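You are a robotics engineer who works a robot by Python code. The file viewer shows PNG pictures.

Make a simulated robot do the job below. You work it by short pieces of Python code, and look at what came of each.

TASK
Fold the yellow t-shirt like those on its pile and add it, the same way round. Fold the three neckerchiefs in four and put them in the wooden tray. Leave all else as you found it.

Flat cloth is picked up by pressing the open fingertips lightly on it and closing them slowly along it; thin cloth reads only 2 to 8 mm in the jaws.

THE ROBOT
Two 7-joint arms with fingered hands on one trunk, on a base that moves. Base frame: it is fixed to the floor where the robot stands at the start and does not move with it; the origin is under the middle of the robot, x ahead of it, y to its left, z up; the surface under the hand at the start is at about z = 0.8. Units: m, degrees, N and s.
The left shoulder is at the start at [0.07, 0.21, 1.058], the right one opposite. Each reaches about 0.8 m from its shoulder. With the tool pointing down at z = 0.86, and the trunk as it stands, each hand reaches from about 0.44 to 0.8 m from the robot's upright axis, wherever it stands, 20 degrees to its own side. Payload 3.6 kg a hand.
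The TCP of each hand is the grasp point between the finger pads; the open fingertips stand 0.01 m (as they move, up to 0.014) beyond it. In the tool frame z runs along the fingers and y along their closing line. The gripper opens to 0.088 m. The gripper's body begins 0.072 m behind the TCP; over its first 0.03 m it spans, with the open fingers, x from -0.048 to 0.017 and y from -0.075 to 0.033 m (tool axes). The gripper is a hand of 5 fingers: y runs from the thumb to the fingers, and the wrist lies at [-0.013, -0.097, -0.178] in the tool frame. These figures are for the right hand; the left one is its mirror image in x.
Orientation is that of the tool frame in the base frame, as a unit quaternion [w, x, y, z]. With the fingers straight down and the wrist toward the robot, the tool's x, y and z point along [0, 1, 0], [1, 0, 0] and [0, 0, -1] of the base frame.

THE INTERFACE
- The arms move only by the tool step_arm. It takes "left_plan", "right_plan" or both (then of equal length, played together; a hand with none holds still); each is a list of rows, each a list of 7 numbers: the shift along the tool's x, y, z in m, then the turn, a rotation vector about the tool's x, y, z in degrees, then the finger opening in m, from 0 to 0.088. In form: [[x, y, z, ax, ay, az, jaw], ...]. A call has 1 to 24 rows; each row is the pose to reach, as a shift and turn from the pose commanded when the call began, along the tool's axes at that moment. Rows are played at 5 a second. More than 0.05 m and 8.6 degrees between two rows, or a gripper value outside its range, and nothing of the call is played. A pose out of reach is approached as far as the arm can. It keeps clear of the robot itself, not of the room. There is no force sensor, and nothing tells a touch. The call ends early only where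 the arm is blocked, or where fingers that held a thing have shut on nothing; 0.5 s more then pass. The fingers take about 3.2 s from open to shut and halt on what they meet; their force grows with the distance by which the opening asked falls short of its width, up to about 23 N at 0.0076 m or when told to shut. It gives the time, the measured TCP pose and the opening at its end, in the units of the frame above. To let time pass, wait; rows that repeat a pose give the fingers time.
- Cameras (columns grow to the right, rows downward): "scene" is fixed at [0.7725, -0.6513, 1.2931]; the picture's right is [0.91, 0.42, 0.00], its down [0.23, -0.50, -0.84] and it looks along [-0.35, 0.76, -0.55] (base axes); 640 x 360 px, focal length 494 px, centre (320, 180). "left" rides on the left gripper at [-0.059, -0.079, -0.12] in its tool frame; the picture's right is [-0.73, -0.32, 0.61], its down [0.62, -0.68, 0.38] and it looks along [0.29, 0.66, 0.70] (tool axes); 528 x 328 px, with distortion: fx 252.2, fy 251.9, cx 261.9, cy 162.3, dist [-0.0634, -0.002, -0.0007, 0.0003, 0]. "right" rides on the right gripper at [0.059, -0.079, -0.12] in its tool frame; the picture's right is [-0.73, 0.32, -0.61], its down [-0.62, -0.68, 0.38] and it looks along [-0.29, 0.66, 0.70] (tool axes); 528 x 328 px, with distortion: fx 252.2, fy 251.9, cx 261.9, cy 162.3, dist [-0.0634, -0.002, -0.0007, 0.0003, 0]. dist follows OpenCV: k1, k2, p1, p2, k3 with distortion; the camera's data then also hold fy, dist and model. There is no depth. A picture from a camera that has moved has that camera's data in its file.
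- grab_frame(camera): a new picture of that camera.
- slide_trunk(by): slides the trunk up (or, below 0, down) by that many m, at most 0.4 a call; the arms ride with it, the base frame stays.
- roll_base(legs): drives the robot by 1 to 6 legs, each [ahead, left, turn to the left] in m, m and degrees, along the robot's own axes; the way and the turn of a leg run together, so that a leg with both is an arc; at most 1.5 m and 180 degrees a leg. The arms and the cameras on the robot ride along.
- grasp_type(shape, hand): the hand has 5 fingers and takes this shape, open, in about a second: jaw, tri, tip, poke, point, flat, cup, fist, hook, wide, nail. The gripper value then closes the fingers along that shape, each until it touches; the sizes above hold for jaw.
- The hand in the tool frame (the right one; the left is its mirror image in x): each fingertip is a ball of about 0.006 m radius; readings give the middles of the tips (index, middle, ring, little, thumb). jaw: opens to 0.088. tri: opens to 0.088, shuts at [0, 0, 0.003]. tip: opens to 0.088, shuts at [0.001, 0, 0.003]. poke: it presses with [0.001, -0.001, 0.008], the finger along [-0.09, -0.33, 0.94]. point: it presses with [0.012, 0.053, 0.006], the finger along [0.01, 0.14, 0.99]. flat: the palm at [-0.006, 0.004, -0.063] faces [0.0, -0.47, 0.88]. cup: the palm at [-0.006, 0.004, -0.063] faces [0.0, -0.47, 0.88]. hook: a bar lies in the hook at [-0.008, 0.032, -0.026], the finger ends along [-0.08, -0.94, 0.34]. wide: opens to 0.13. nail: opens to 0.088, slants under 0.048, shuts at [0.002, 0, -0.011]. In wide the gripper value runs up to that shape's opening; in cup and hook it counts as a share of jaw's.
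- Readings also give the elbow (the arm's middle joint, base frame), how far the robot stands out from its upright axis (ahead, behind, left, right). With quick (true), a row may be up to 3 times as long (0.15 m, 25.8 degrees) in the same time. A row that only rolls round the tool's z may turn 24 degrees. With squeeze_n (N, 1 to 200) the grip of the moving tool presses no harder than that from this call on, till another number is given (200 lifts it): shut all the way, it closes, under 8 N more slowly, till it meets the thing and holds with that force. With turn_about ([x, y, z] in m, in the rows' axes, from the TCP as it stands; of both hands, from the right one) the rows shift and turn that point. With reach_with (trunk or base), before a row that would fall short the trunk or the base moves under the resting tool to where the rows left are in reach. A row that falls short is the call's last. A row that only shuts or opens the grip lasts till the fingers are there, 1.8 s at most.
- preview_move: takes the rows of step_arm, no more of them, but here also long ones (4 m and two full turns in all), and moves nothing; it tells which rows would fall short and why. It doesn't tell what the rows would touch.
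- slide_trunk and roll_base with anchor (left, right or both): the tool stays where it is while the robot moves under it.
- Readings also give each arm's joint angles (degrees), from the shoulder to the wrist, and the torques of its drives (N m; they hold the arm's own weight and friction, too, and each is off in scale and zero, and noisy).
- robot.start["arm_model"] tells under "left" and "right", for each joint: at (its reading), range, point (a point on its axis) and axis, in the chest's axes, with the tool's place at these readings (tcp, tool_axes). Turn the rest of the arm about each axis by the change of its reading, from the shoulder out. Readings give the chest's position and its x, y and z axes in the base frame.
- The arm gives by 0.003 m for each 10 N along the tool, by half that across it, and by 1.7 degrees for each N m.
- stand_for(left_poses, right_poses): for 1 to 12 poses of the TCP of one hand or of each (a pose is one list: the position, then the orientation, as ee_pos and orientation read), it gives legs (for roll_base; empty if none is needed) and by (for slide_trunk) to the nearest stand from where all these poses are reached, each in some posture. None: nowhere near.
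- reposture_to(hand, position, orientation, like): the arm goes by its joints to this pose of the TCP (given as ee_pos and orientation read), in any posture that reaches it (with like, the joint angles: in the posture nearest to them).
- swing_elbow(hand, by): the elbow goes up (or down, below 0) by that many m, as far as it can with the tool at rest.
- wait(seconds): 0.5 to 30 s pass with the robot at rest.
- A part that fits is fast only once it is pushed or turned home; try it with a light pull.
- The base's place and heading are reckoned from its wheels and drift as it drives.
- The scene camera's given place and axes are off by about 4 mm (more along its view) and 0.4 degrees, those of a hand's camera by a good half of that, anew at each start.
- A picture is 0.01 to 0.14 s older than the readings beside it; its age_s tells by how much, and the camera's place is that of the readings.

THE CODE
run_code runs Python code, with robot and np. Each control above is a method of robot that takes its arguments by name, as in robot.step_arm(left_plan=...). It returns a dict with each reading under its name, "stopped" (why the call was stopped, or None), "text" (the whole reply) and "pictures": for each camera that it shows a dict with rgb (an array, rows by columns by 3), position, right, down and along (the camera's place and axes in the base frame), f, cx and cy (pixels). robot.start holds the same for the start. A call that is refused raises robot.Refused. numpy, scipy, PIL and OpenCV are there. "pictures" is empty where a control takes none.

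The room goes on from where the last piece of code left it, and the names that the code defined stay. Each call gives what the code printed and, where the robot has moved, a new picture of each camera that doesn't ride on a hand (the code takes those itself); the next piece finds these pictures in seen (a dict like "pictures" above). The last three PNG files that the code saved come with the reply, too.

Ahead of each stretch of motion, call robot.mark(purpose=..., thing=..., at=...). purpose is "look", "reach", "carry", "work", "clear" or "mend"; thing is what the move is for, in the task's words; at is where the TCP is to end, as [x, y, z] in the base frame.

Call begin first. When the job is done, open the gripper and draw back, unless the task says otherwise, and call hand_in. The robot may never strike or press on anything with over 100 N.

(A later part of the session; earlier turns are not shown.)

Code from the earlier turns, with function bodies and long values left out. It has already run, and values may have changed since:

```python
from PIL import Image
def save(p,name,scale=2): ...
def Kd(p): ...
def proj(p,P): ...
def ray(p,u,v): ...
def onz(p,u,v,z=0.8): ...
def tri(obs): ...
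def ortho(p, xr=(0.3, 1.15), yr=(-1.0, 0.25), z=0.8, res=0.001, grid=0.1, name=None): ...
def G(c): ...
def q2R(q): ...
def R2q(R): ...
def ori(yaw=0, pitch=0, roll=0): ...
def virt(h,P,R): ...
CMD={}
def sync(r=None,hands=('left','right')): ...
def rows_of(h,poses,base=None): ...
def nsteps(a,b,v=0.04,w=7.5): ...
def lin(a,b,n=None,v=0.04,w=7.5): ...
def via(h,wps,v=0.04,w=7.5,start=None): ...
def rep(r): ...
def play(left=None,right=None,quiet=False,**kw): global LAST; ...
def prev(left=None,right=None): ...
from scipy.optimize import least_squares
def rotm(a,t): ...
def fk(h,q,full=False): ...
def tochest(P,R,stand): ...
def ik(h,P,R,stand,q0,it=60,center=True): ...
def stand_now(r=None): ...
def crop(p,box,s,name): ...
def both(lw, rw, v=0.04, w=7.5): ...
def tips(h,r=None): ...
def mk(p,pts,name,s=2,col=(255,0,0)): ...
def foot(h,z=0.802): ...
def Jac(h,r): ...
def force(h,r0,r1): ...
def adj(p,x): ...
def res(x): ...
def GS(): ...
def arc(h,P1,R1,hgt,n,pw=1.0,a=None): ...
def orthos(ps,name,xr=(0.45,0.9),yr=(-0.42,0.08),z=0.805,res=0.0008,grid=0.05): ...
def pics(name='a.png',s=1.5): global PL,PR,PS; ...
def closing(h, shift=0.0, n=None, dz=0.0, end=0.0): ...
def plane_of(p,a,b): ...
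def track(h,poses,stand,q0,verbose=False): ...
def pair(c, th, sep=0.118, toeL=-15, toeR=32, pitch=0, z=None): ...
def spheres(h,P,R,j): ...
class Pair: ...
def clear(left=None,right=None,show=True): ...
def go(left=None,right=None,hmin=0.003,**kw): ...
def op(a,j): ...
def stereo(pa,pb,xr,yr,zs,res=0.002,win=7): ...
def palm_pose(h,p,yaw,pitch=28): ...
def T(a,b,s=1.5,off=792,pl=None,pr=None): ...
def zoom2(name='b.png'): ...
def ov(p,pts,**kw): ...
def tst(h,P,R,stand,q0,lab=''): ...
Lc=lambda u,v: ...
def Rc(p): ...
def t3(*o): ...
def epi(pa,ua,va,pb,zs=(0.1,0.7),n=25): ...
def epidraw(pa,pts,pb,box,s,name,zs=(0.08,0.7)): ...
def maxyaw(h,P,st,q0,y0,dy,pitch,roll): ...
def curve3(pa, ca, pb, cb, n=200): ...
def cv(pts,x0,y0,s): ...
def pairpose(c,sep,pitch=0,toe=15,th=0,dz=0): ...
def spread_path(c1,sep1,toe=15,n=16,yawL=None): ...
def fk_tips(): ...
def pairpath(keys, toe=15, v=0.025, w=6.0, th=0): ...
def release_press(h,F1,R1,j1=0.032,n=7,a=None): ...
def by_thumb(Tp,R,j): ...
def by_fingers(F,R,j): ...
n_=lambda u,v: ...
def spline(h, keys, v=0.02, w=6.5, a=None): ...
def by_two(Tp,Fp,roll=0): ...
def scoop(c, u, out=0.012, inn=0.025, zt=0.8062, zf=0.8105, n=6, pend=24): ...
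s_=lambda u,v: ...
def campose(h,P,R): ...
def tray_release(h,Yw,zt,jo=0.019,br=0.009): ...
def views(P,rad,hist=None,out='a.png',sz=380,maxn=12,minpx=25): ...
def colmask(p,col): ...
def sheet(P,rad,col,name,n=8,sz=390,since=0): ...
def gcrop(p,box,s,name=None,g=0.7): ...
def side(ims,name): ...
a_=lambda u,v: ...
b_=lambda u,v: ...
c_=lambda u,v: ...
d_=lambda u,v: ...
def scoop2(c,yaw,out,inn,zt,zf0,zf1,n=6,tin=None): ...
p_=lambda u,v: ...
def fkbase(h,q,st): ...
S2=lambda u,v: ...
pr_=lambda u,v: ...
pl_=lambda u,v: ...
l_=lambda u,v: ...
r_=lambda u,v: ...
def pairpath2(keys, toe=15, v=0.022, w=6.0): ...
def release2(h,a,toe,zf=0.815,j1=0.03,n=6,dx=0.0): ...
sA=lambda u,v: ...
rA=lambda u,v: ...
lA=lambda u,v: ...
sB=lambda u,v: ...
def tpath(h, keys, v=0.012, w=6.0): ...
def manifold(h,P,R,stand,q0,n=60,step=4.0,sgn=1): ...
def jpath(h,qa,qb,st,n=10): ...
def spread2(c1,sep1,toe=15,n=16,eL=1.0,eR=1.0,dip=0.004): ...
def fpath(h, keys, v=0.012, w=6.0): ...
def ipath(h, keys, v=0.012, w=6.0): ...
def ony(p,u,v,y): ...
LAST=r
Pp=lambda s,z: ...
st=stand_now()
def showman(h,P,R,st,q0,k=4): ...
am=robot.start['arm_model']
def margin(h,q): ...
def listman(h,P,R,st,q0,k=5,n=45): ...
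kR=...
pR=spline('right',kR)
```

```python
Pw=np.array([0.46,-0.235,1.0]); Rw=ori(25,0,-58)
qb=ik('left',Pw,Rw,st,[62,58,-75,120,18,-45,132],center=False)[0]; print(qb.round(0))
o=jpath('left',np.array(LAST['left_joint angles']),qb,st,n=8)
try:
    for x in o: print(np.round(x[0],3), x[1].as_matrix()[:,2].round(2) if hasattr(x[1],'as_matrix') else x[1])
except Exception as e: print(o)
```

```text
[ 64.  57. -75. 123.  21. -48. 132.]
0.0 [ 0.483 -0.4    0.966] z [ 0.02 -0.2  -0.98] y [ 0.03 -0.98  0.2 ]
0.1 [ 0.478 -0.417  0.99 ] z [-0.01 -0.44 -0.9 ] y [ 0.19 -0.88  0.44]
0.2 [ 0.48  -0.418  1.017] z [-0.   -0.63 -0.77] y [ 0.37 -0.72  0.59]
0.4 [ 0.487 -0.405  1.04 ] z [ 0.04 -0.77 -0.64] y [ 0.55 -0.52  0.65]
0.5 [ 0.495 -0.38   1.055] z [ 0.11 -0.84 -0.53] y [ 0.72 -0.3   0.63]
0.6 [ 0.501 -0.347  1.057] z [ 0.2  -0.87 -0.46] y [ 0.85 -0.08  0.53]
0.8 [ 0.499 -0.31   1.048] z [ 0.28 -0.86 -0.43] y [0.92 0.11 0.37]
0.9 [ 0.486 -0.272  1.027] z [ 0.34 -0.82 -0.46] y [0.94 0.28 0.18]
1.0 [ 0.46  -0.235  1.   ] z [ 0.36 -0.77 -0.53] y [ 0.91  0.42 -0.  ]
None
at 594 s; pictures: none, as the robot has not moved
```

```python
robot.mark(purpose='reach',thing='red neckerchief (second corner)',at=Pw.tolist())
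r=robot.reposture_to(hand='left',position=Pw.tolist(),orientation=list(map(float,R2q(Rw))),like=qb.tolist())
LAST=r; rep(r)
CMD['left']=(Pw.copy(),Rw,CMD['left'][2])
kR=[((0.35,-0.483,0.832),(10,38,0),0),((0.41,-0.475,0.88),(16,33,-3),0),((0.47,-0.46,0.95),(18,27,-6),0)]
pR=spline('right',kR,v=0.018); print(len(pR)); prev(right=pR)
robot.mark(purpose='work',thing='red neckerchief (lift by its edge to open it)',at=[0.47,-0.46,0.95])
r=go(right=pR); print(r['stopped'])
pics('s1.png')
```

```text
left [ 0.4598 -0.2357  1.0005] err [-24.8 165.2  38.2] ang 117.1 jaw 0.0227 elbow [0.155, 0.1189, 1.089] q [66.6, 57.4, -77.7, 123.4, 20.6, -47.7, 133.6]
right [ 0.336  -0.4824  0.8069] err [1.  0.2 0.4] ang 0.2 jaw 0.0024 elbow [0.069, -0.779, 0.987] q [29.4, 55.2, -86.5, 124.7, -48.8, -66.9, 102.2]
t 597.4 stopped None base [-0.097, -0.3354, -0.6] chest [-0.093, -0.3321, 1.1588]
12
every row is in reach
right fingertips at the last pose, as now bent (base frame): [[0.476, -0.454, 0.95], [0.479, -0.468, 0.952], [0.478, -0.481, 0.952], [0.478, -0.494, 0.964], [0.472, -0.46, 0.952]]
clear: hands 0.191 (row 11) poles 0.349 (row 0) wall 0.475
left [ 0.4602 -0.2347  1.    ] err [0.2 0.3 0. ] ang 0.2 jaw 0.0227 elbow [0.155, 0.1189, 1.089] q [66.7, 57.6, -77.6, 123.5, 20.9, -47.7, 133.5]
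right [ 0.4702 -0.4598  0.9499] err [ 0.2  0.2 -0.1] ang 0.3 jaw 0.0024 elbow [0.171, -0.765, 1.077] q [66.8, 50.8, -81.0, 120.4, 12.6, -58.8, 68.0]
t 601.0 stopped None base [-0.097, -0.3354, -0.6] chest [-0.0924, -0.3319, 1.1575]
None
at 601 s; pictures: scene, s1.png
```

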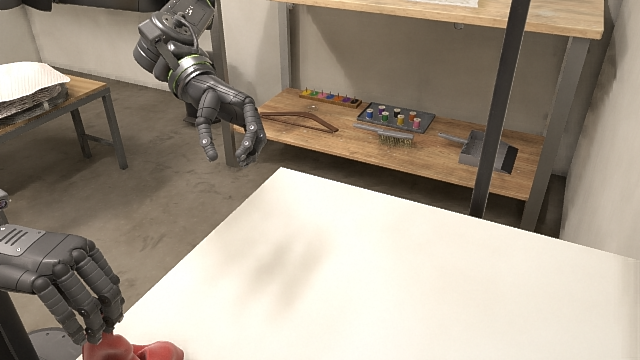

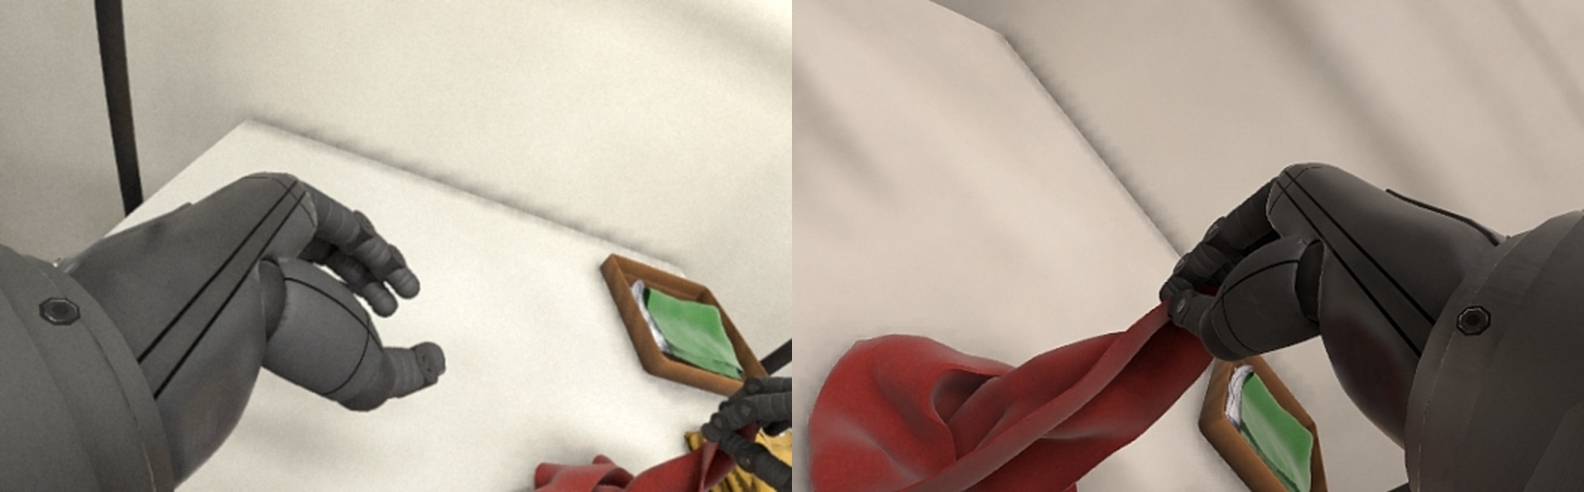

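```python
PS=GS()
a=gcrop(PS,(20,260,200,360),5); b=gcrop(PR,(200,150,320,250),5)
side([a,b],'z.png')
kR=[((0.495,-0.44,1.01),(12,22,-10),0),((0.505,-0.41,1.08),(2,16,-14),0),((0.50,-0.385,1.135),(-10,12,-16),0)]
for P,o_,j in kR:
    print(P,o_); listman('right',P,ori(*o_),st,[100,35,-110,110,40,-70,90],k=6)
pR=spline('right',kR,v=0.02); print(len(pR)); prev(right=pR)
```

```text
(0.495, -0.44, 1.01) (12, 22, -10)
    [ 132.   18. -147.  114.   33.  -46.  117.] -0.4
    [ 123.   27. -135.  114.   35.  -53.  103.] 11.8
    [ 112.   35. -121.  114.   34.  -60.   90.] 20.6
    [ 100.   39. -106.  114.   32.  -67.   79.] 14.4
    [ 89.  41. -92. 114.  29. -71.  71.] 9.8
    [ 75.  40. -77. 114.  25. -76.  61.] 4.9
    [ 63.  36. -61. 114.  21. -81.  50.] 0.4
    [ 51.  29. -47. 114.  15. -84.  39.] -3.3
    [ 42.  19. -34. 114.   7. -87.  25.] -5.9
    [ 36.   7. -23. 114.  -1. -88.  11.] -6.8
    [ 31.  -6. -13. 114.  -9. -87.  -3.] -5.6
(0.505, -0.41, 1.08) (2, 16, -14)
    [ 142.    2. -147.  101.   75.  -43.   96.] -0.3
    [ 134.   12. -135.  101.   68.  -56.   91.] 12.1
    [ 124.   20. -121.  101.   61.  -68.   84.] 13.0
    [ 115.   24. -109.  101.   55.  -77.   79.] 4.3
    [103.  26. -94. 101.  47. -86.  71.] -4.7
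(0.5, -0.385, 1.135) (-10, 12, -16)
    [ 149.  -12. -152.   86.  112.  -49.   77.] -4.8
    [ 143.   -3. -140.   86.   99.  -60.   80.] 6.6
    [ 135.    5. -128.   86.   86.  -72.   81.] 9.4
    [ 127.   10. -116.   86.   77.  -81.   79.] -0.2
9
every row is in reach
right fingertips at the last pose, as now bent (base frame): [[0.508, -0.383, 1.133], [0.504, -0.395, 1.137], [0.497, -0.407, 1.141], [0.494, -0.416, 1.155], [0.502, -0.385, 1.138]]
at 601 s; pictures: scene, z.png
```

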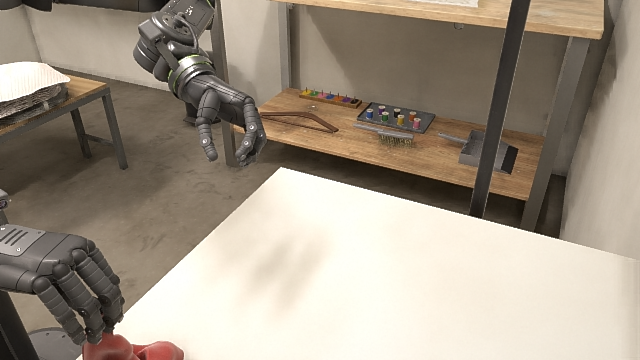

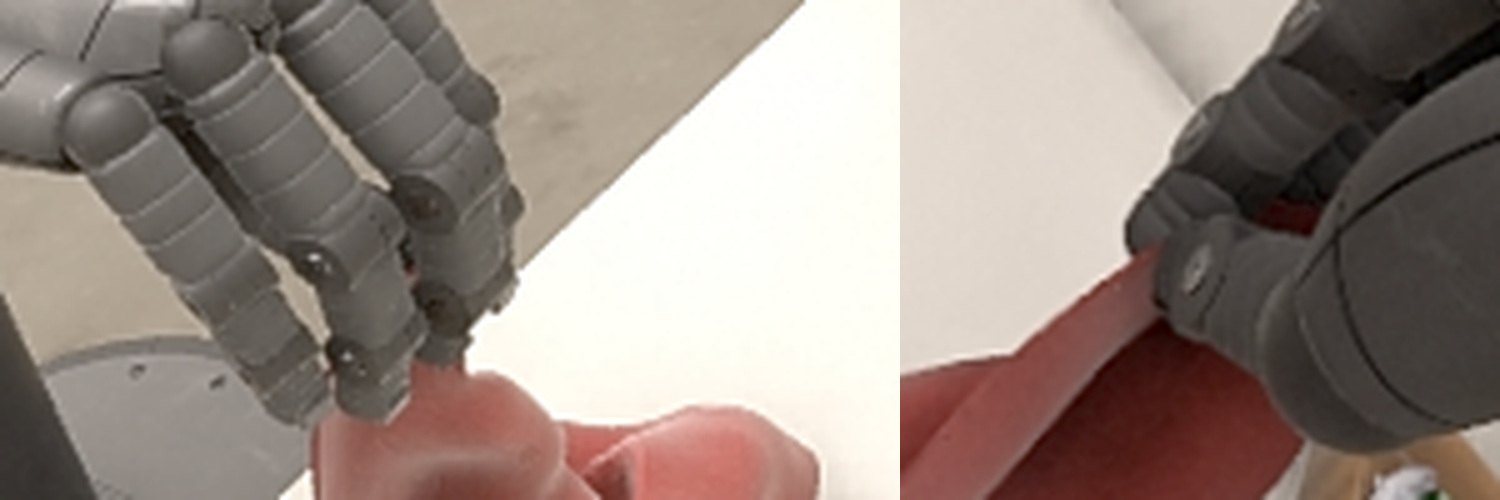

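```python
robot.mark(purpose='work',thing='red neckerchief (lift by its edge to open it)',at=[0.50,-0.385,1.135])
r=go(right=pR); print(r['stopped'])
pics('s1.png')
```

```text
clear: hands 0.077 (row 5) poles 0.349 (row 0) wall 0.438
Traceback (most recent call last):
  File "code283", line 2, in <module>
    r=go(right=pR); print(r['stopped'])
  File "code56", line 23, in go
    return play(left,right,**kw)
  File "code4", line 41, in play
    r=robot.step_arm(**args,**kw); LAST=r
Refused: row 1 steps farther than a row can; nothing moved
at 601 s; pictures: scene
```

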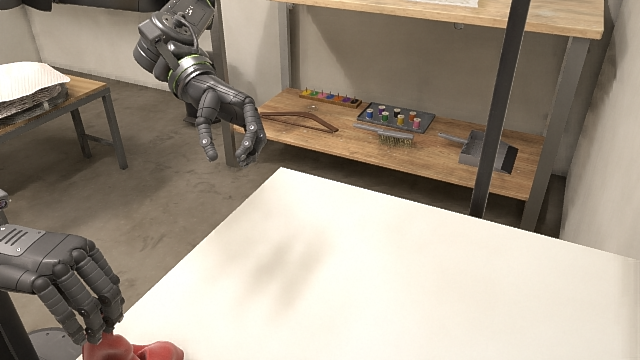

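```python
print(CMD['right'][0],CMD['right'][2])
a=CMD['right']
for b in pR:
    print(b[0].round(3), round(np.linalg.norm(b[0]-a[0]),3), round(np.degrees((a[1].inv()*b[1]).magnitude()),1)); a=b
print(CMD['right'][1].as_matrix().round(2)); print(ori(18,27,-6).as_matrix().round(2)); print(q2R(LAST['right_orientation']).as_matrix().round(2))
```

```text
[ 0.47 -0.46  0.95] 0.0
[ 0.498 -0.435  1.021] 0.081 11.8
[ 0.501 -0.43   1.035] 0.015 2.4
[ 0.503 -0.423  1.049] 0.016 2.8
[ 0.504 -0.417  1.065] 0.017 3.1
[ 0.505 -0.41   1.081] 0.017 3.2
[ 0.505 -0.403  1.096] 0.017 3.4
[ 0.504 -0.396  1.111] 0.016 3.5
[ 0.502 -0.39   1.124] 0.014 3.3
[ 0.5   -0.385  1.135] 0.013 3.0
[[-0.26  0.85  0.46]
 [ 0.96  0.28  0.04]
 [-0.09  0.45 -0.89]]
[[-0.26  0.85  0.46]
 [ 0.96  0.28  0.04]
 [-0.09  0.45 -0.89]]
[[-0.26  0.85  0.47]
 [ 0.96  0.27  0.04]
 [-0.1   0.46 -0.88]]
at 601 s; pictures: none, as the robot has not moved
```

```python
kR=[((0.47,-0.46,0.95),(18,27,-6),0)]+kR
pR=spline('right',kR,v=0.02)
a=CMD['right']
for b in pR:
    print(b[0].round(3), round(np.linalg.norm(b[0]-a[0]),3), round(np.degrees((a[1].inv()*b[1]).magnitude()),1)); a=b
prev(right=pR)
robot.mark(purpose='work',thing='red neckerchief (lift by its edge to open it)',at=[0.50,-0.385,1.135])
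r=go(right=pR); print(r['stopped'])
pics('s1.png')
```

```text
[ 0.476 -0.457  0.961] 0.013 1.7
[ 0.482 -0.453  0.973] 0.014 2.0
[ 0.488 -0.448  0.987] 0.015 2.2
[ 0.493 -0.443  1.001] 0.016 2.5
[ 0.497 -0.437  1.017] 0.017 2.7
[ 0.5   -0.431  1.033] 0.018 3.0
[ 0.503 -0.423  1.05 ] 0.018 3.1
[ 0.504 -0.416  1.066] 0.018 3.2
[ 0.505 -0.409  1.082] 0.017 3.2
[ 0.505 -0.402  1.097] 0.016 3.3
[ 0.504 -0.396  1.111] 0.015 3.3
[ 0.502 -0.39   1.124] 0.014 3.2
[ 0.5   -0.385  1.135] 0.013 3.0
every row is in reach
right fingertips at the last pose, as now bent (base frame): [[0.508, -0.383, 1.133], [0.504, -0.395, 1.137], [0.497, -0.407, 1.141], [0.494, -0.416, 1.155], [0.502, -0.385, 1.138]]
clear: hands 0.077 (row 9) poles 0.349 (row 0) wall 0.438
left [ 0.4603 -0.2339  0.9998] err [ 0.3  1.1 -0.2] ang 0.2 jaw 0.0227 elbow [0.155, 0.12, 1.092] q [67.4, 57.7, -78.6, 123.5, 20.5, -47.5, 134.2]
right [ 0.5    -0.3841  1.1344] err [ 0.   0.9 -0.6] ang 0.3 jaw 0.0003 elbow [0.222, -0.572, 1.337] q [127.9, 9.7, -117.0, 87.4, 76.8, -80.9, 80.2]
t 605.0 stopped None base [-0.097, -0.3354, -0.6] chest [-0.092, -0.331, 1.1584]
None
at 605 s; pictures: scene, s1.png
```

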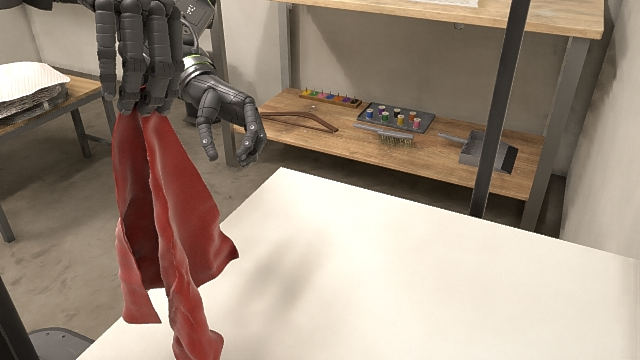

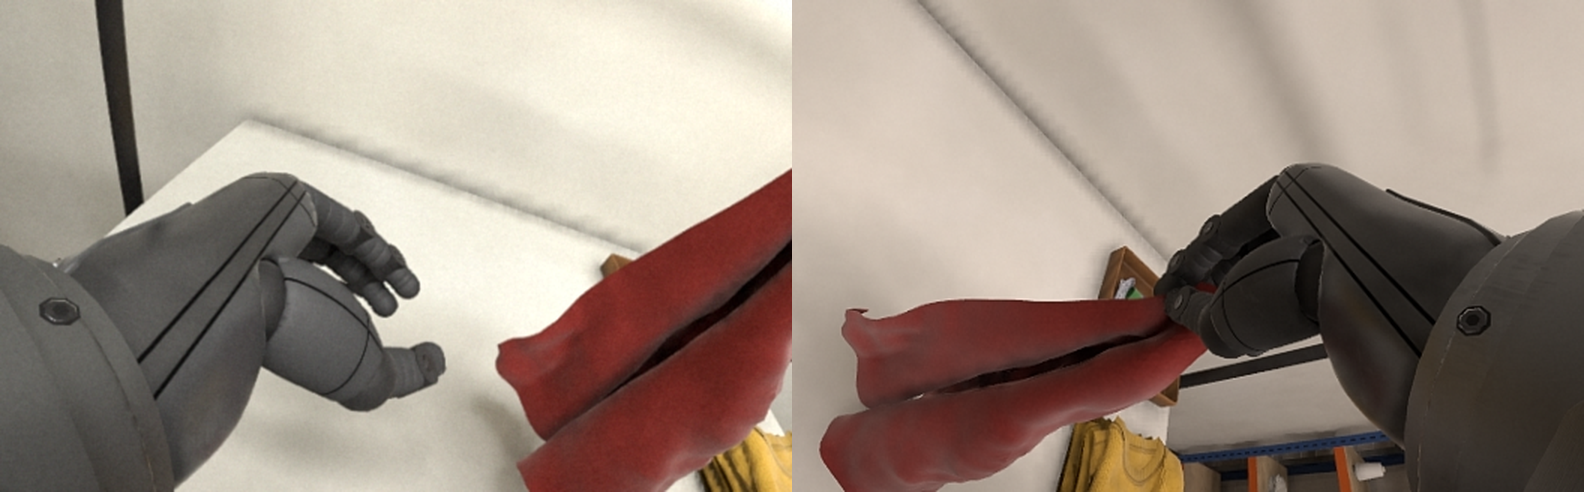

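```python
PS=GS(); PL=G('left'); PR=G('right')
a=gcrop(PS,(80,80,280,360),3.4); 
b=gcrop(PL,(310,100,528,328),4)
side([a,b],'z.png')
c=gcrop(PR,(0,160,330,328),4,'z2.png')
print(LAST['right_fingertips'])
```

```text
[[0.0067, 0.0067, 0.0038], [-0.0091, 0.0063, 0.0027], [-0.0226, 0.0013, 0.0006], [-0.036, 0.0029, -0.01], [0.001, 0.0028, -0.0013]]
at 608 s; pictures: z.png, z2.png
```

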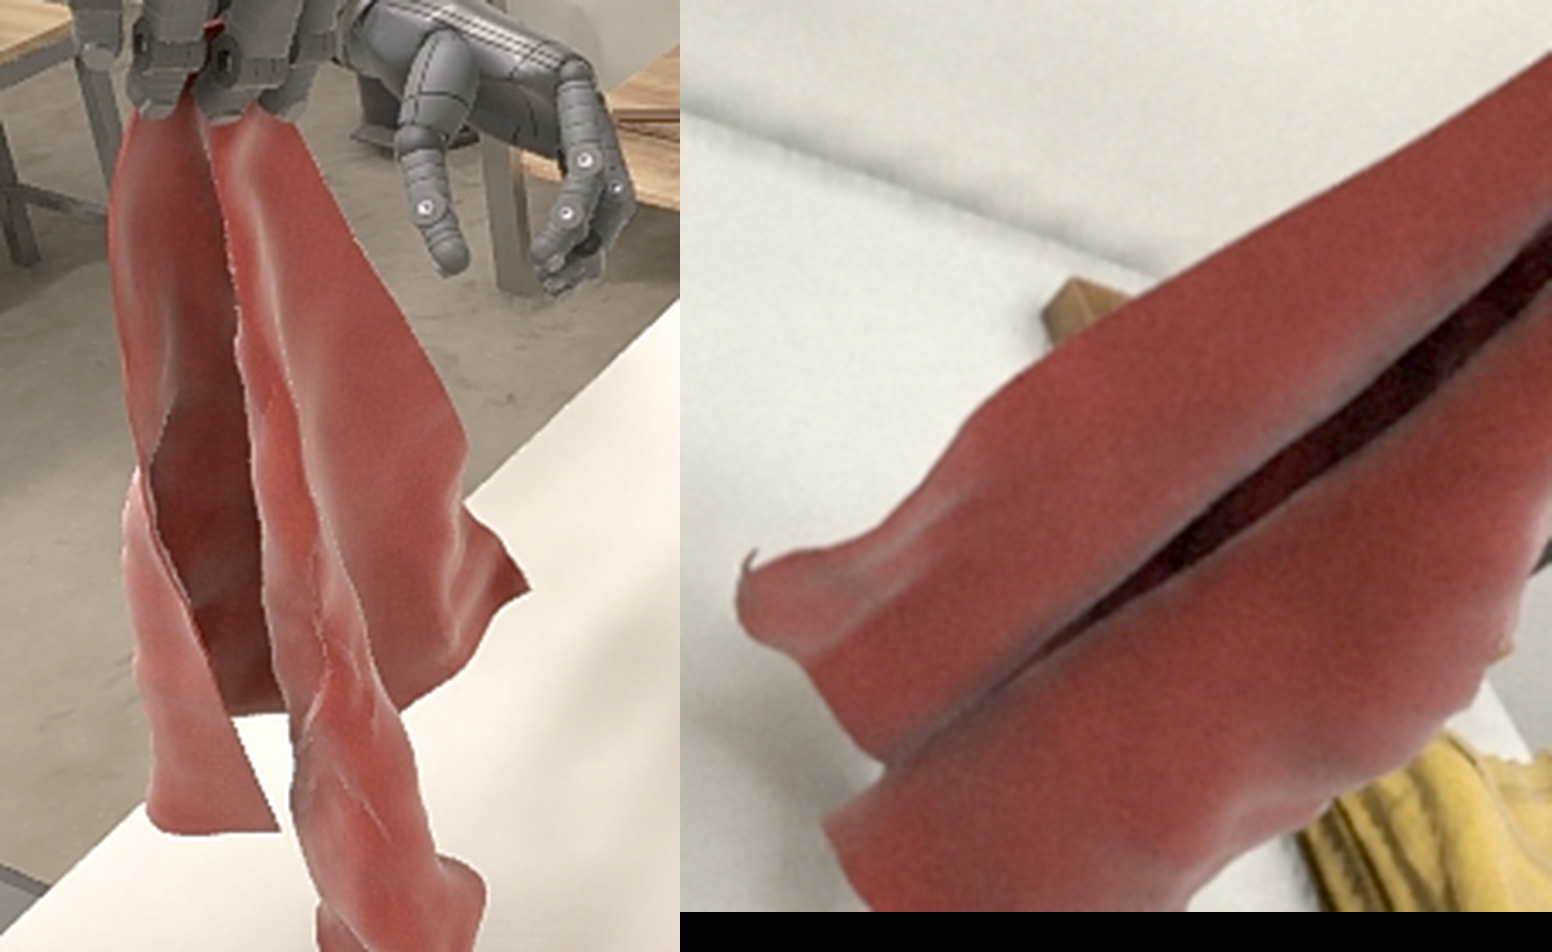

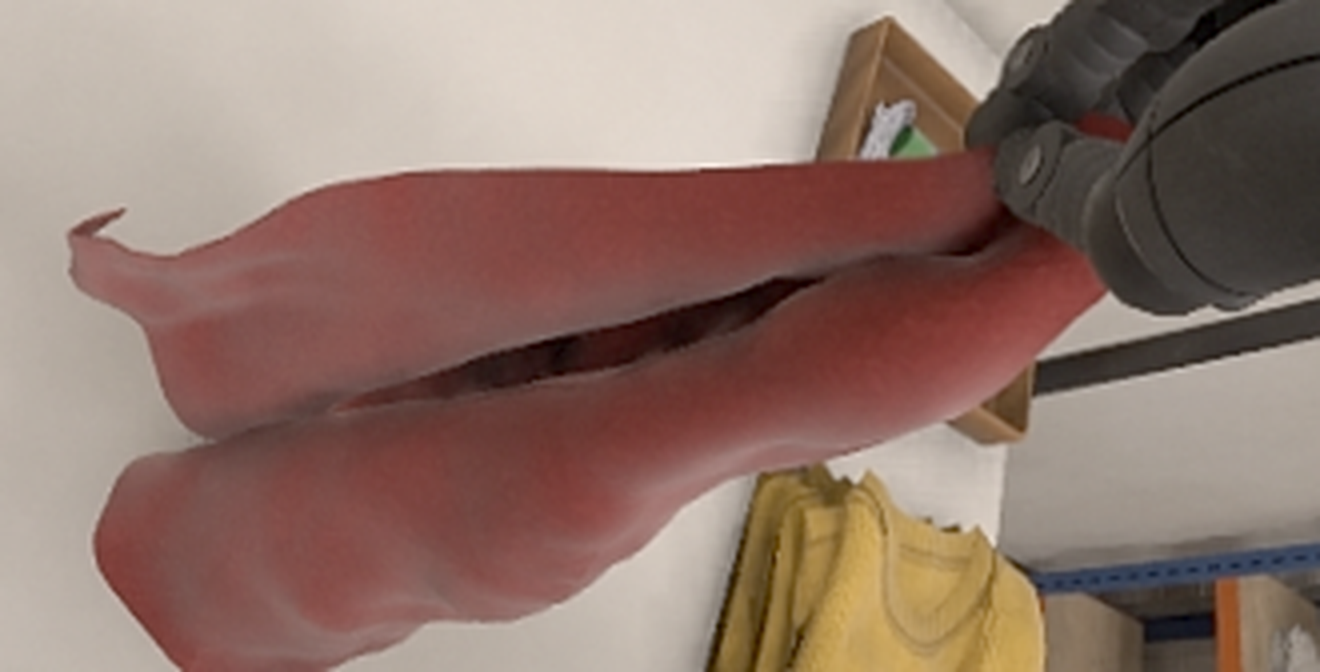

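```python
def tri3(obs):
    A=np.zeros((3,3)); b=np.zeros(3); rays=[]
    for p,u,v in obs:
        o=np.array(p['position']); d=ray(p,u,v); 
        if isinstance(d,tuple): d=d[1]
        d=np.array(d)/np.linalg.norm(d); M=np.eye(3)-np.outer(d,d); A+=M; b+=M@o; rays.append((o,d))
    X=np.linalg.solve(A,b); e=[np.linalg.norm(np.cross(X-o,d)) for o,d in rays]
    return X.round(4),np.round(e,4)
print(ray(PS,100,100))
A_=tri3([(PS,235.9,253.5),(PL,328.75,237.5),(PR,30.75,212.5)]); print(A_)
print(tri3([(PL,328.75,237.5),(PR,30.75,212.5)]))
print(tri3([(PS,235.9,253.5),(PR,30.75,212.5)]))
print(np.linalg.norm(A_[0]-CMD['right'][0]))
for n,X in [('R tcp',CMD['right'][0]),('L tcp',CMD['left'][0])]+[('Rtip%d'%i,t) for i,t in enumerate(tips('right'))]+[('Ltip%d'%i,t) for i,t in enumerate(tips('left'))]:
    uv=np.array(proj(PS,X)).ravel()[:2]; print(n,((uv-80)*3.4).round(0))
```

```text
[-0.71482309  0.59537622 -0.36681754]
(array([ 0.5168, -0.3163,  0.9282]), array([0.0045, 0.0044, 0.0027]))
(array([ 0.5205, -0.321 ,  0.9185]), array([0.0015, 0.0015]))
(array([ 0.519 , -0.3165,  0.9315]), array([0.0025, 0.0025]))
0.21855930545277633
R tcp [214.  74.]
L tcp [493. 256.]
Rtip0 [261.  92.]
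Rtip1 [200.  90.]
Rtip2 [132.  83.]
Rtip3 [74. 36.]
Rtip4 [228.  70.]
Ltip0 [541. 256.]
Ltip1 [546. 274.]
Ltip2 [553. 288.]
Ltip3 [566. 278.]
Ltip4 [447. 258.]
at 608 s; pictures: none, as the robot has not moved
```

```python
tr=tips('right'); tl=tips('left')
obs=[(tr[1],(222,103)),(tr[2],(155,95)),(tr[3],(100,52)),(tl[4],(452,255)),(tl[0],(548,262)),(np.array([0.5205,-0.321,0.9185]),(530,590))]
def shifted(p,d):
    q=dict(p); q['position']=(np.array(p['position'])+d).tolist(); return q
def f_(d):
    q=shifted(PS,d); return np.concatenate([np.array(proj(q,X)).ravel()[:2]-(80+np.array(uv)/3.4) for X,uv in obs])
s_0=least_squares(f_,np.zeros(3)); print(s_0.x.round(4),s_0.fun.round(1))
PS2=shifted(PS,s_0.x)
print(tri3([(PS2,235.9,253.5),(PL,328.75,237.5),(PR,30.75,212.5)]))
cS=cv([(300,125),(360,235),(420,345),(455,410),(467,445),(462,480),(463,503),(485,525),(505,545),(530,590)],80,80,3.4)
cL=cv([(872,50),(700,150),(560,230),(440,300),(330,380),(295,410),(250,475),(200,530),(150,545),(100,553),(75,560)],310,100,4)
cR=cv([(990,150),(850,162),(650,172),(450,172),(380,177),(310,192),(250,222),(170,256),(130,252),(100,235),(123,210)],0,160,4)
print(curve3(PS2,cS,PL,cL))
print(curve3(PS2,cS,PR,cR))
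```

```text
[ 0.0178 -0.0236  0.0153] [ 0.2 -1.1  1.6 -0.6  2.5 -0.5 -0.8  0.1 -2.8 -2.5 -2.8  5.3]
(array([ 0.5196, -0.3186,  0.9225]), array([0.0034, 0.0034, 0.001 ]))
[(array([ 0.4787, -0.3408,  1.1012]), 0.0013, 0), (array([ 0.4957, -0.3443,  1.0711]), 0.0001, 25), (array([ 0.4856, -0.3129,  1.0123]), 0.0, 99), (array([ 0.4767, -0.2902,  0.9692]), 0.0009, 199), (array([ 0.4842, -0.2956,  0.9599]), 0.0011, 199), (array([ 0.4913, -0.3077,  0.9556]), 0.0, 175), (array([ 0.5399, -0.3681,  1.0046]), 0.0, 64), (array([ 0.4998, -0.3091,  0.9398]), 0.0, 197), (array([ 0.5061, -0.3109,  0.9335]), 0.0021, 199), (array([ 0.5173, -0.3171,  0.9214]), 0.0039, 199)]
[(array([ 0.5052, -0.371 ,  1.1193]), 0.0, 15), (array([ 0.5065, -0.3564,  1.0797]), 0.0001, 40), (array([ 0.4842, -0.3113,  1.011 ]), 0.0, 159), (array([ 0.4937, -0.3096,  0.9869]), 0.0, 184), (array([ 0.4982, -0.3113,  0.975 ]), 0.0, 186), (array([ 0.5288, -0.3536,  0.9994]), 0.0, 64), (array([ 0.5094, -0.3309,  0.9681]), 0.0, 126), (array([ 0.5052, -0.3158,  0.9465]), 0.0, 176), (array([ 0.513 , -0.3163,  0.9409]), 0.0, 196), (array([ 0.5208, -0.3178,  0.9243]), 0.0014, 199)]
at 608 s; pictures: none, as the robot has not moved
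```

```python
S_=lambda u,v:(PS2,80+u/3.4,80+v/3.4)
L_=lambda u,v:(PL,310+u/4,100+v/4)
Rr=lambda u,v:(PR,u/4,160+v/4)
print('bulge',tri3([S_(467,440),L_(295,410),Rr(330,186)]),tri3([L_(295,410),Rr(330,186)]))
print('notch',tri3([S_(463,503),L_(200,530),Rr(170,256)]),tri3([L_(200,530),Rr(170,256)]))
print('corner',tri3([S_(530,590),L_(75,550),Rr(123,210)]))
print('curl',tri3([L_(58,600),Rr(70,245)]))
print('low1',tri3([L_(122,655),Rr(140,320)]),tri3([S_(490,615),L_(122,655),Rr(140,320)]))
print('low2',tri3([L_(200,762),Rr(205,438)]))
print([ (np.round(x[0],3).tolist(),x[1]) for x in curve3(PL,cL,PR,cR)])
a=gcrop(PS,(180,180,260,300),8); b=gcrop(PL,(315,180,415,300),8); c=gcrop(PR,(0,180,110,290),8)
side([a,b],'z.png'); c.save('z2.png') if hasattr(c,'save') else Image.fromarray(c).save('z2.png')
```

```text
bulge (array([ 0.5148, -0.3355,  0.9942]), array([0.0037, 0.0049, 0.0034])) (array([ 0.5206, -0.3418,  0.9844]), array([0.0017, 0.0017]))
notch (array([ 0.5022, -0.3265,  0.9607]), array([0.0031, 0.0037, 0.0006])) (array([ 0.5016, -0.328 ,  0.9597]), array([0.0021, 0.0021]))
corner (array([ 0.5196, -0.3186,  0.9225]), array([0.0034, 0.0033, 0.001 ]))
curl (array([ 0.5092, -0.3174,  0.9124]), array([0.0025, 0.0025]))
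low1 (array([ 0.5038, -0.3405,  0.9025]), array([0.0017, 0.0017])) (array([ 0.503 , -0.3327,  0.9132]), array([0.0108, 0.0074, 0.0046]))
low2 (array([ 0.4891, -0.3726,  0.8833]), array([0.001, 0.001]))
[([0.525, -0.392, 1.096], 0.0), ([0.519, -0.372, 1.069], 0.0), ([0.518, -0.36, 1.046], 0.0001), ([0.473, -0.308, 1.05], 0.0), ([0.54, -0.362, 0.98], 0.0), ([0.483, -0.311, 1.014], 0.0), ([0.611, -0.427, 0.874], 0.0002), ([0.707, -0.514, 0.731], 0.0003), ([0.51, -0.33, 0.938], 0.0), ([0.618, -0.405, 0.8], 0.0), ([0.513, -0.318, 0.923], 0.0001)]
at 608 s; pictures: z.png, z2.png
```

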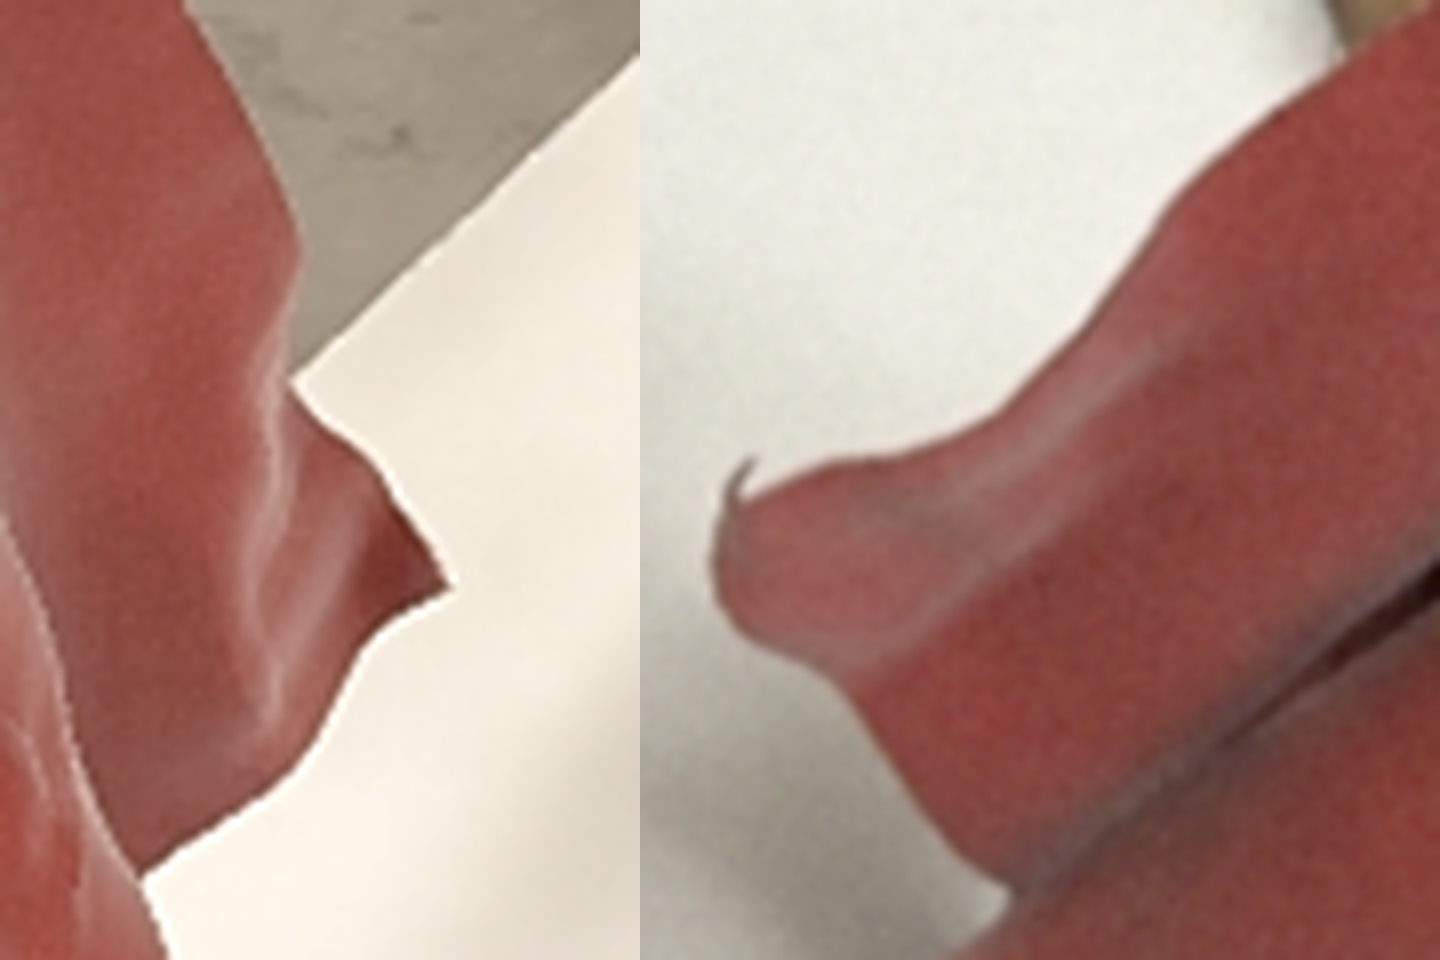

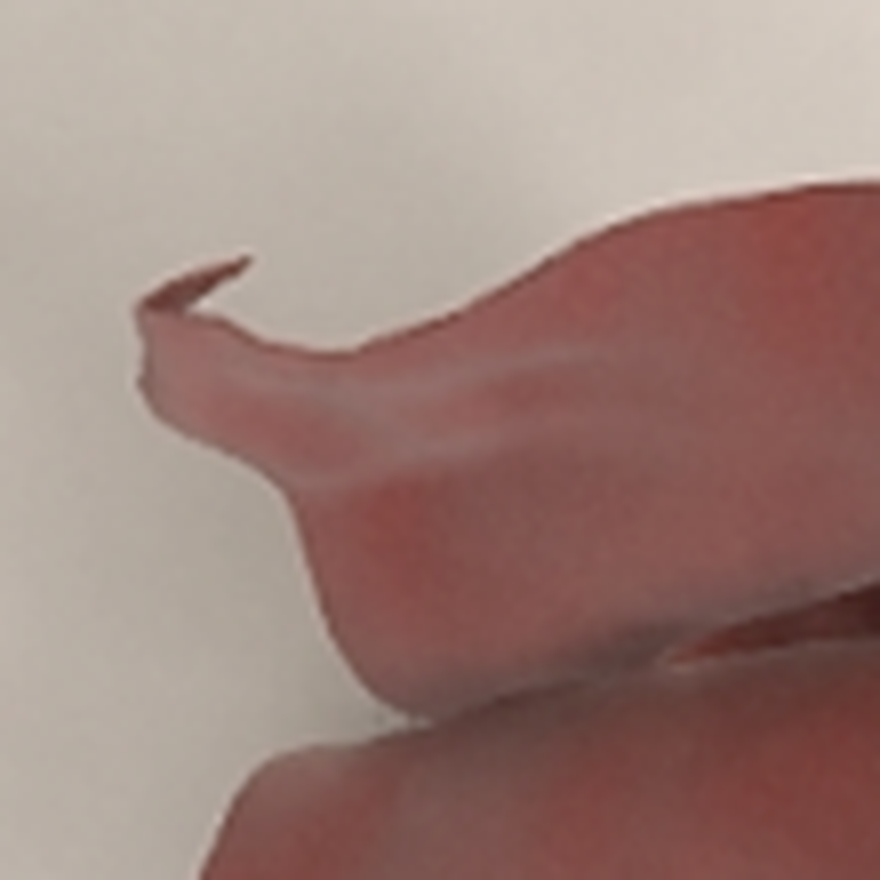

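```python
print('tube',tri3([L_(143,825),Rr(135,462)]))
Rp=ori(-8,0,-60); M=Rp.as_matrix(); print(M.round(2))
Pp_=np.array([0.503,-0.343,0.945])+0.008*M[:,1]
Ps_=Pp_-0.055*M[:,2]
print(Pp_,Ps_)
listman('left',Pp_,Rp,st,[60,45,-70,110,60,-45,70],k=7)
kL=[(CMD['left'][0],(25,0,-58),0.023),((CMD['left'][0]+Ps_)/2+np.array([0.003,0.006,0.002]),(8,0,-59),0.035),(Ps_,(-8,0,-60),0.042)]
pL=spline('left',kL,v=0.015,w=5); print(len(pL))
pL2=pL+lin(pL[-1],(Pp_,Rp,0.042),n=5)
prev(left=pL2); clear(left=pL2)
```

```text
tube (array([ 0.4812, -0.3666,  0.8597]), array([0.0023, 0.0023]))
[[ 0.07  0.99 -0.12]
 [ 0.5  -0.14 -0.86]
 [-0.87  0.   -0.5 ]]
[ 0.51092214 -0.34411338  0.945     ] [ 0.51755115 -0.29694553  0.9725    ]
    [ 38. -28.  28.  84.  24. -87.   2.] -5.9
    [ 33. -16.  11.  84.  37. -80.  13.] 0.9
    [ 32.  -3.  -5.  84.  49. -71.  24.] 10.4
    [ 35.  10. -21.  84.  60. -59.  33.] 22.0
    [ 42.  22. -38.  84.  70. -46.  40.] 34.6
    [ 52.  30. -56.  84.  80. -34.  45.] 46.9
    [ 62.  34. -73.  84.  89. -24.  47.] 56.9
    [ 74.  36. -91.  84. 103. -14.  44.] 56.4
    [  81.   35. -102.   84.  122.   -8.   31.] 41.8
    [  85.   34. -107.   84.  143.   -6.   14.] 21.1
    [  87.   34. -111.   84.  163.   -5.   -5.] 0.6
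9
every row is in reach
left fingertips at the last pose, as now bent (base frame): [[0.527, -0.352, 0.948], [0.528, -0.345, 0.936], [0.529, -0.335, 0.925], [0.533, -0.32, 0.919], [0.494, -0.344, 0.944]]
clear: hands 0.085 (row 1) poles 0.291 (row 8) wall 0.393
at 608 s; pictures: scene
```

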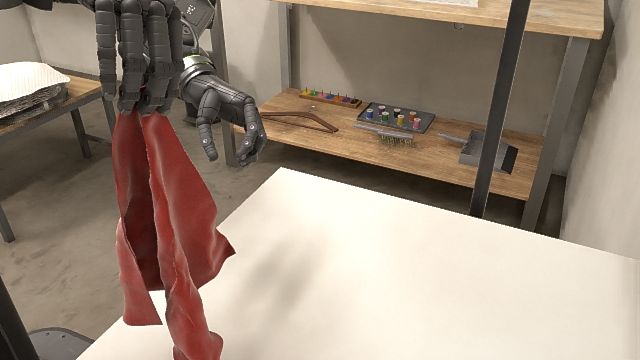

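```python
robot.mark(purpose='reach',thing='red neckerchief (second corner)',at=Pp_.round(3).tolist())
r=go(left=pL); print(r['stopped'])
pics('s1.png'); PS=GS(); PS2=shifted(PS,s_0.x)
a=gcrop(PS,(140,130,320,320),4.5); b=gcrop(PL,(220,130,440,328),4)
side([a,b],'z.png')
```

```text
clear: hands 0.085 (row 1) poles 0.291 (row 8) wall 0.393
left [ 0.5175 -0.2976  0.9727] err [-0.1 -0.7  0.2] ang 0.2 jaw 0.0413 elbow [0.247, 0.01, 1.225] q [108.7, 29.6, -141.2, 86.7, 69.4, 19.6, 107.0]
right [ 0.4999 -0.3847  1.1348] err [-0.1  0.3 -0.2] ang 0.3 jaw 0.0003 elbow [0.222, -0.572, 1.337] q [128.1, 9.8, -116.9, 87.6, 76.8, -81.0, 80.3]
t 611.5 stopped None base [-0.097, -0.3354, -0.6] chest [-0.0915, -0.3313, 1.1584]
None
at 611 s; pictures: scene, s1.png, z.png
```

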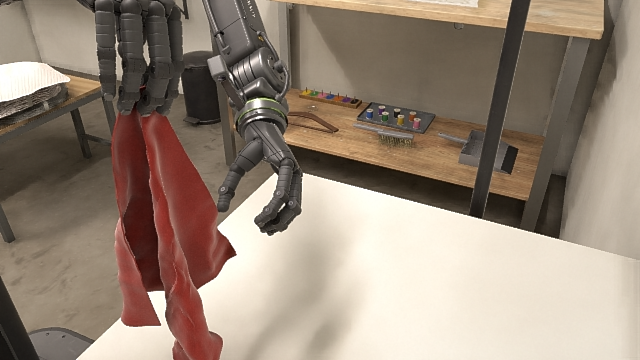

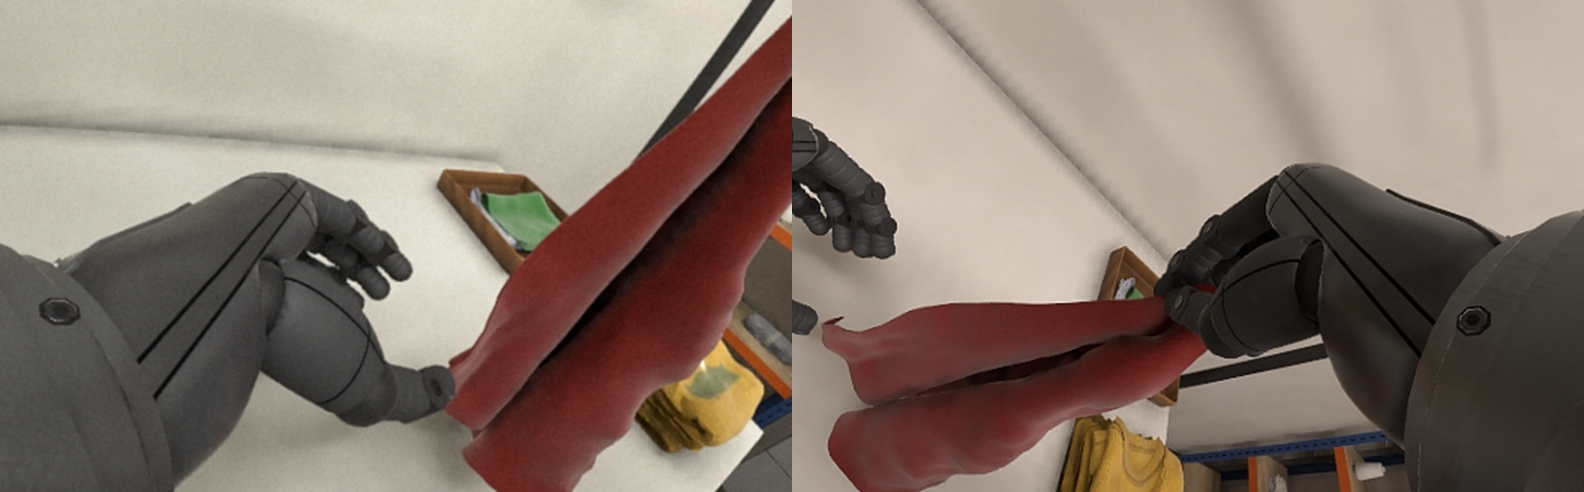

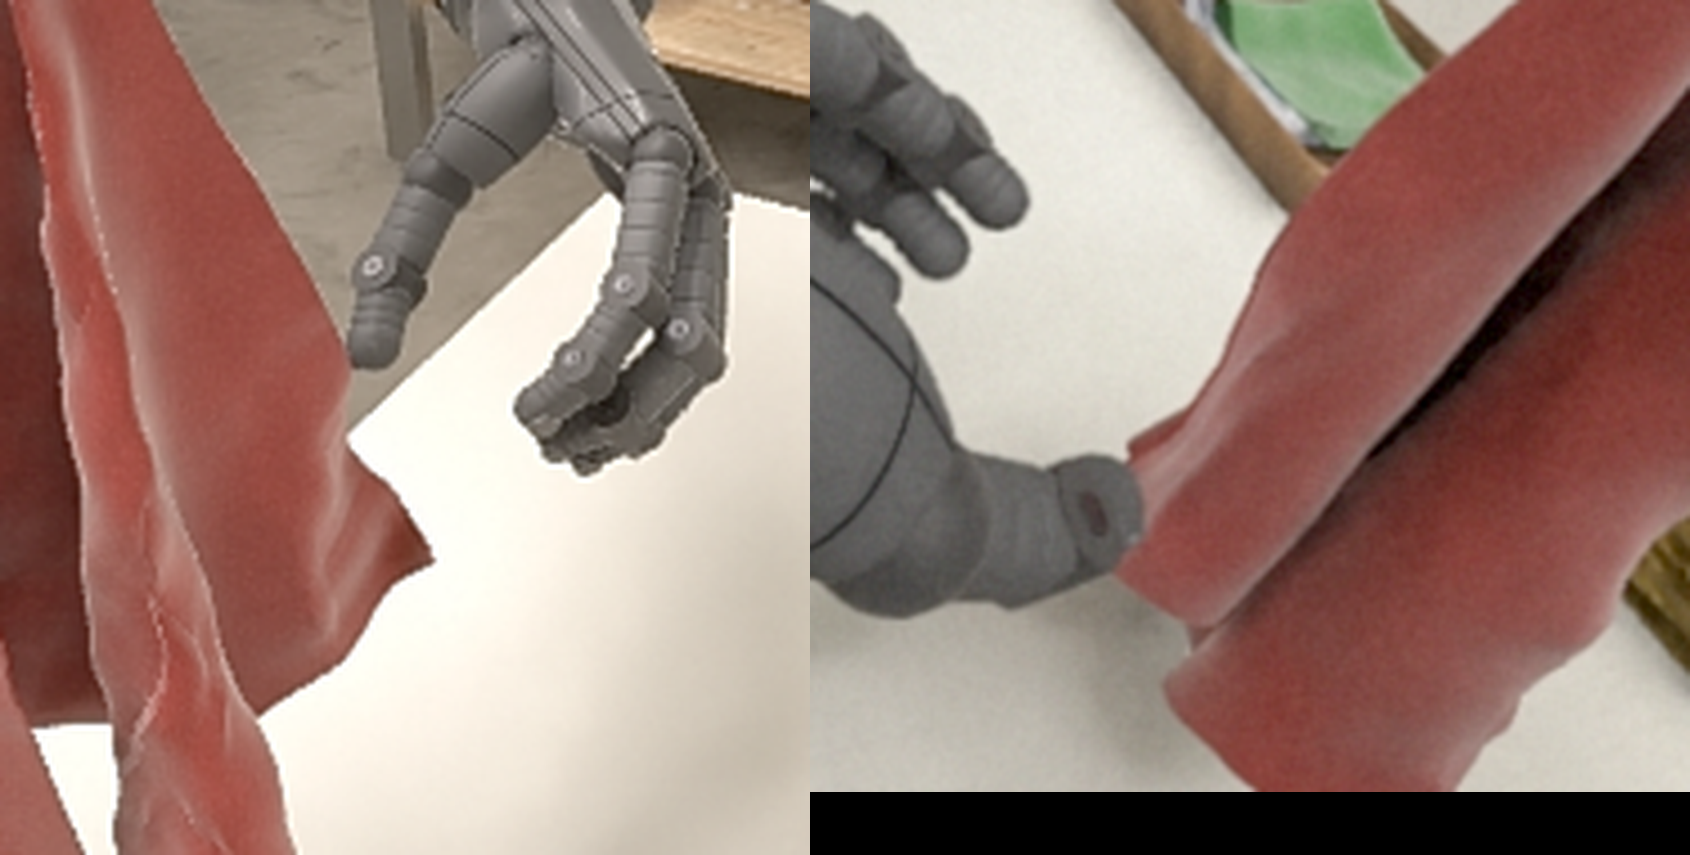

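```python
tl=tips('left'); print(tl.round(4))
for i in (0,4): print(i,((np.array(proj(PS2,tl[i])).ravel()[:2]-[140,130])*4.5).round(0), (np.array(proj(PR,tl[i])).ravel()[:2]).round(1),((np.array(proj(PL,tl[i])).ravel()[:2]-[220,130])*4).round(0))
gcrop(PR,(0,120,140,290),6,'z.png')
for n,X in dict(corner=(0.5196,-0.3186,0.9225),notch=(0.502,-0.327,0.96),bulge=(0.517,-0.339,0.99),pinch=(0.503,-0.343,0.945)).items():
    X=np.array(X); print(n,((np.array(proj(PS2,X)).ravel()[:2]-[140,130])*4.5).round(0), ((np.array(proj(PR,X)).ravel()[:2]-[0,120])*6).round(0),((np.array(proj(PL,X)).ravel()[:2]-[220,130])*4+[810,0]).round(0))
```

```text
[[ 0.5437 -0.3064  0.9754]
 [ 0.5447 -0.2988  0.9631]
 [ 0.5458 -0.2902  0.9524]
 [ 0.5496 -0.2745  0.9469]
 [ 0.4895 -0.2955  0.9708]]
0 [511. 397.] [ 53.7 167.5] [177. 188.]
4 [356. 335.] [ -3.8 216.8] [275. 503.]
corner [420. 562.] [175. 555.] [1005.  458.]
notch [329. 448.] [252. 632.] [1170.  417.]
bulge [338. 394.] [483. 532.] [1254.  221.]
pinch [301. 533.] [324. 695.] [1195.  437.]
at 611 s; pictures: z.png
```

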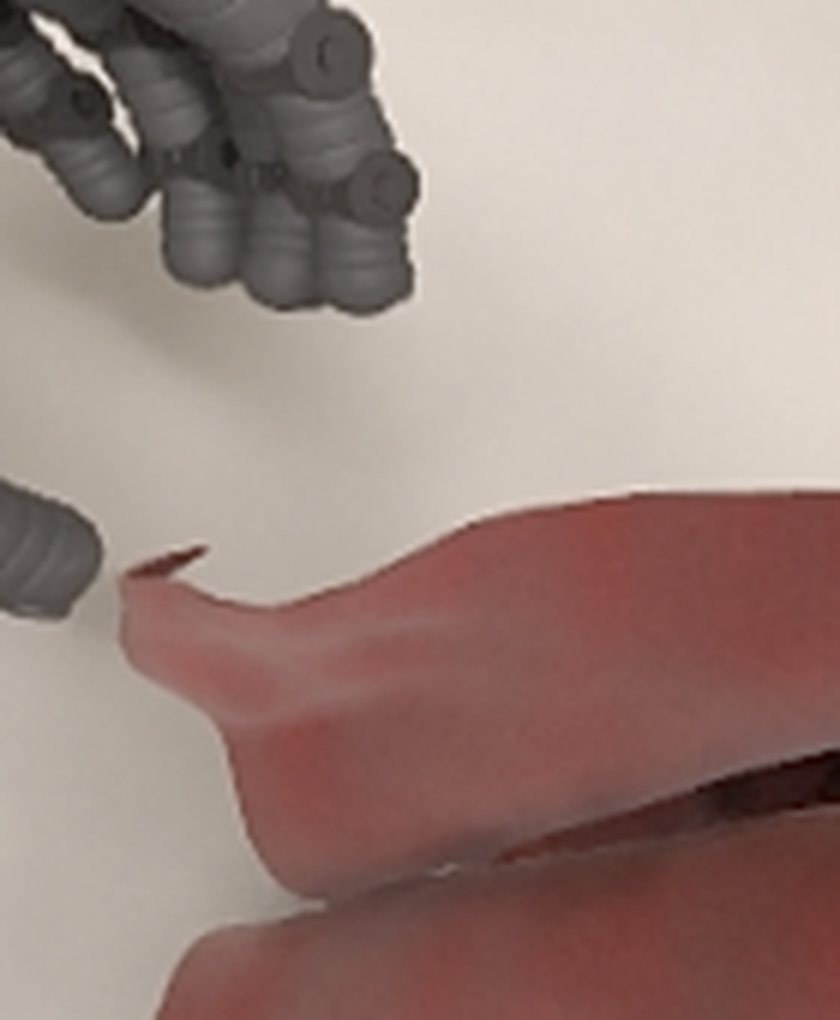

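```python
P1=Pp_+np.array([-0.002,-0.001,0])
pin=lin(CMD['left'],(P1,Rp,0.042),n=5)
prev(left=pin)
robot.mark(purpose='reach',thing='red neckerchief (second corner)',at=P1.round(3).tolist())
r=go(left=pin); print(r['stopped'])
pics('s1.png'); PS=GS(); PS2=shifted(PS,s_0.x)
a=gcrop(PS,(140,130,320,320),4.5); b=gcrop(PR,(0,130,170,300),5)
side([a,b],'z.png')
```

```text
every row is in reach
left fingertips at the last pose, as now bent (base frame): [[0.535, -0.354, 0.948], [0.536, -0.347, 0.936], [0.537, -0.337, 0.925], [0.541, -0.323, 0.919], [0.482, -0.343, 0.943]]
clear: hands 0.100 (row 0) poles 0.297 (row 0) wall 0.395
left [ 0.5092 -0.3452  0.9445] err [ 0.3 -0.1 -0.5] ang 0.3 jaw 0.0413 elbow [0.254, 0.011, 1.167] q [95.2, 30.7, -123.1, 86.2, 67.6, 7.3, 98.4]
right [ 0.4998 -0.3849  1.1345] err [-0.2  0.1 -0.5] ang 0.3 jaw 0.0003 elbow [0.222, -0.572, 1.337] q [128.1, 9.8, -116.9, 87.6, 76.8, -81.0, 80.2]
t 613.0 stopped None base [-0.097, -0.3354, -0.6] chest [-0.0915, -0.3314, 1.1579]
None
at 613 s; pictures: scene, s1.png, z.png
```

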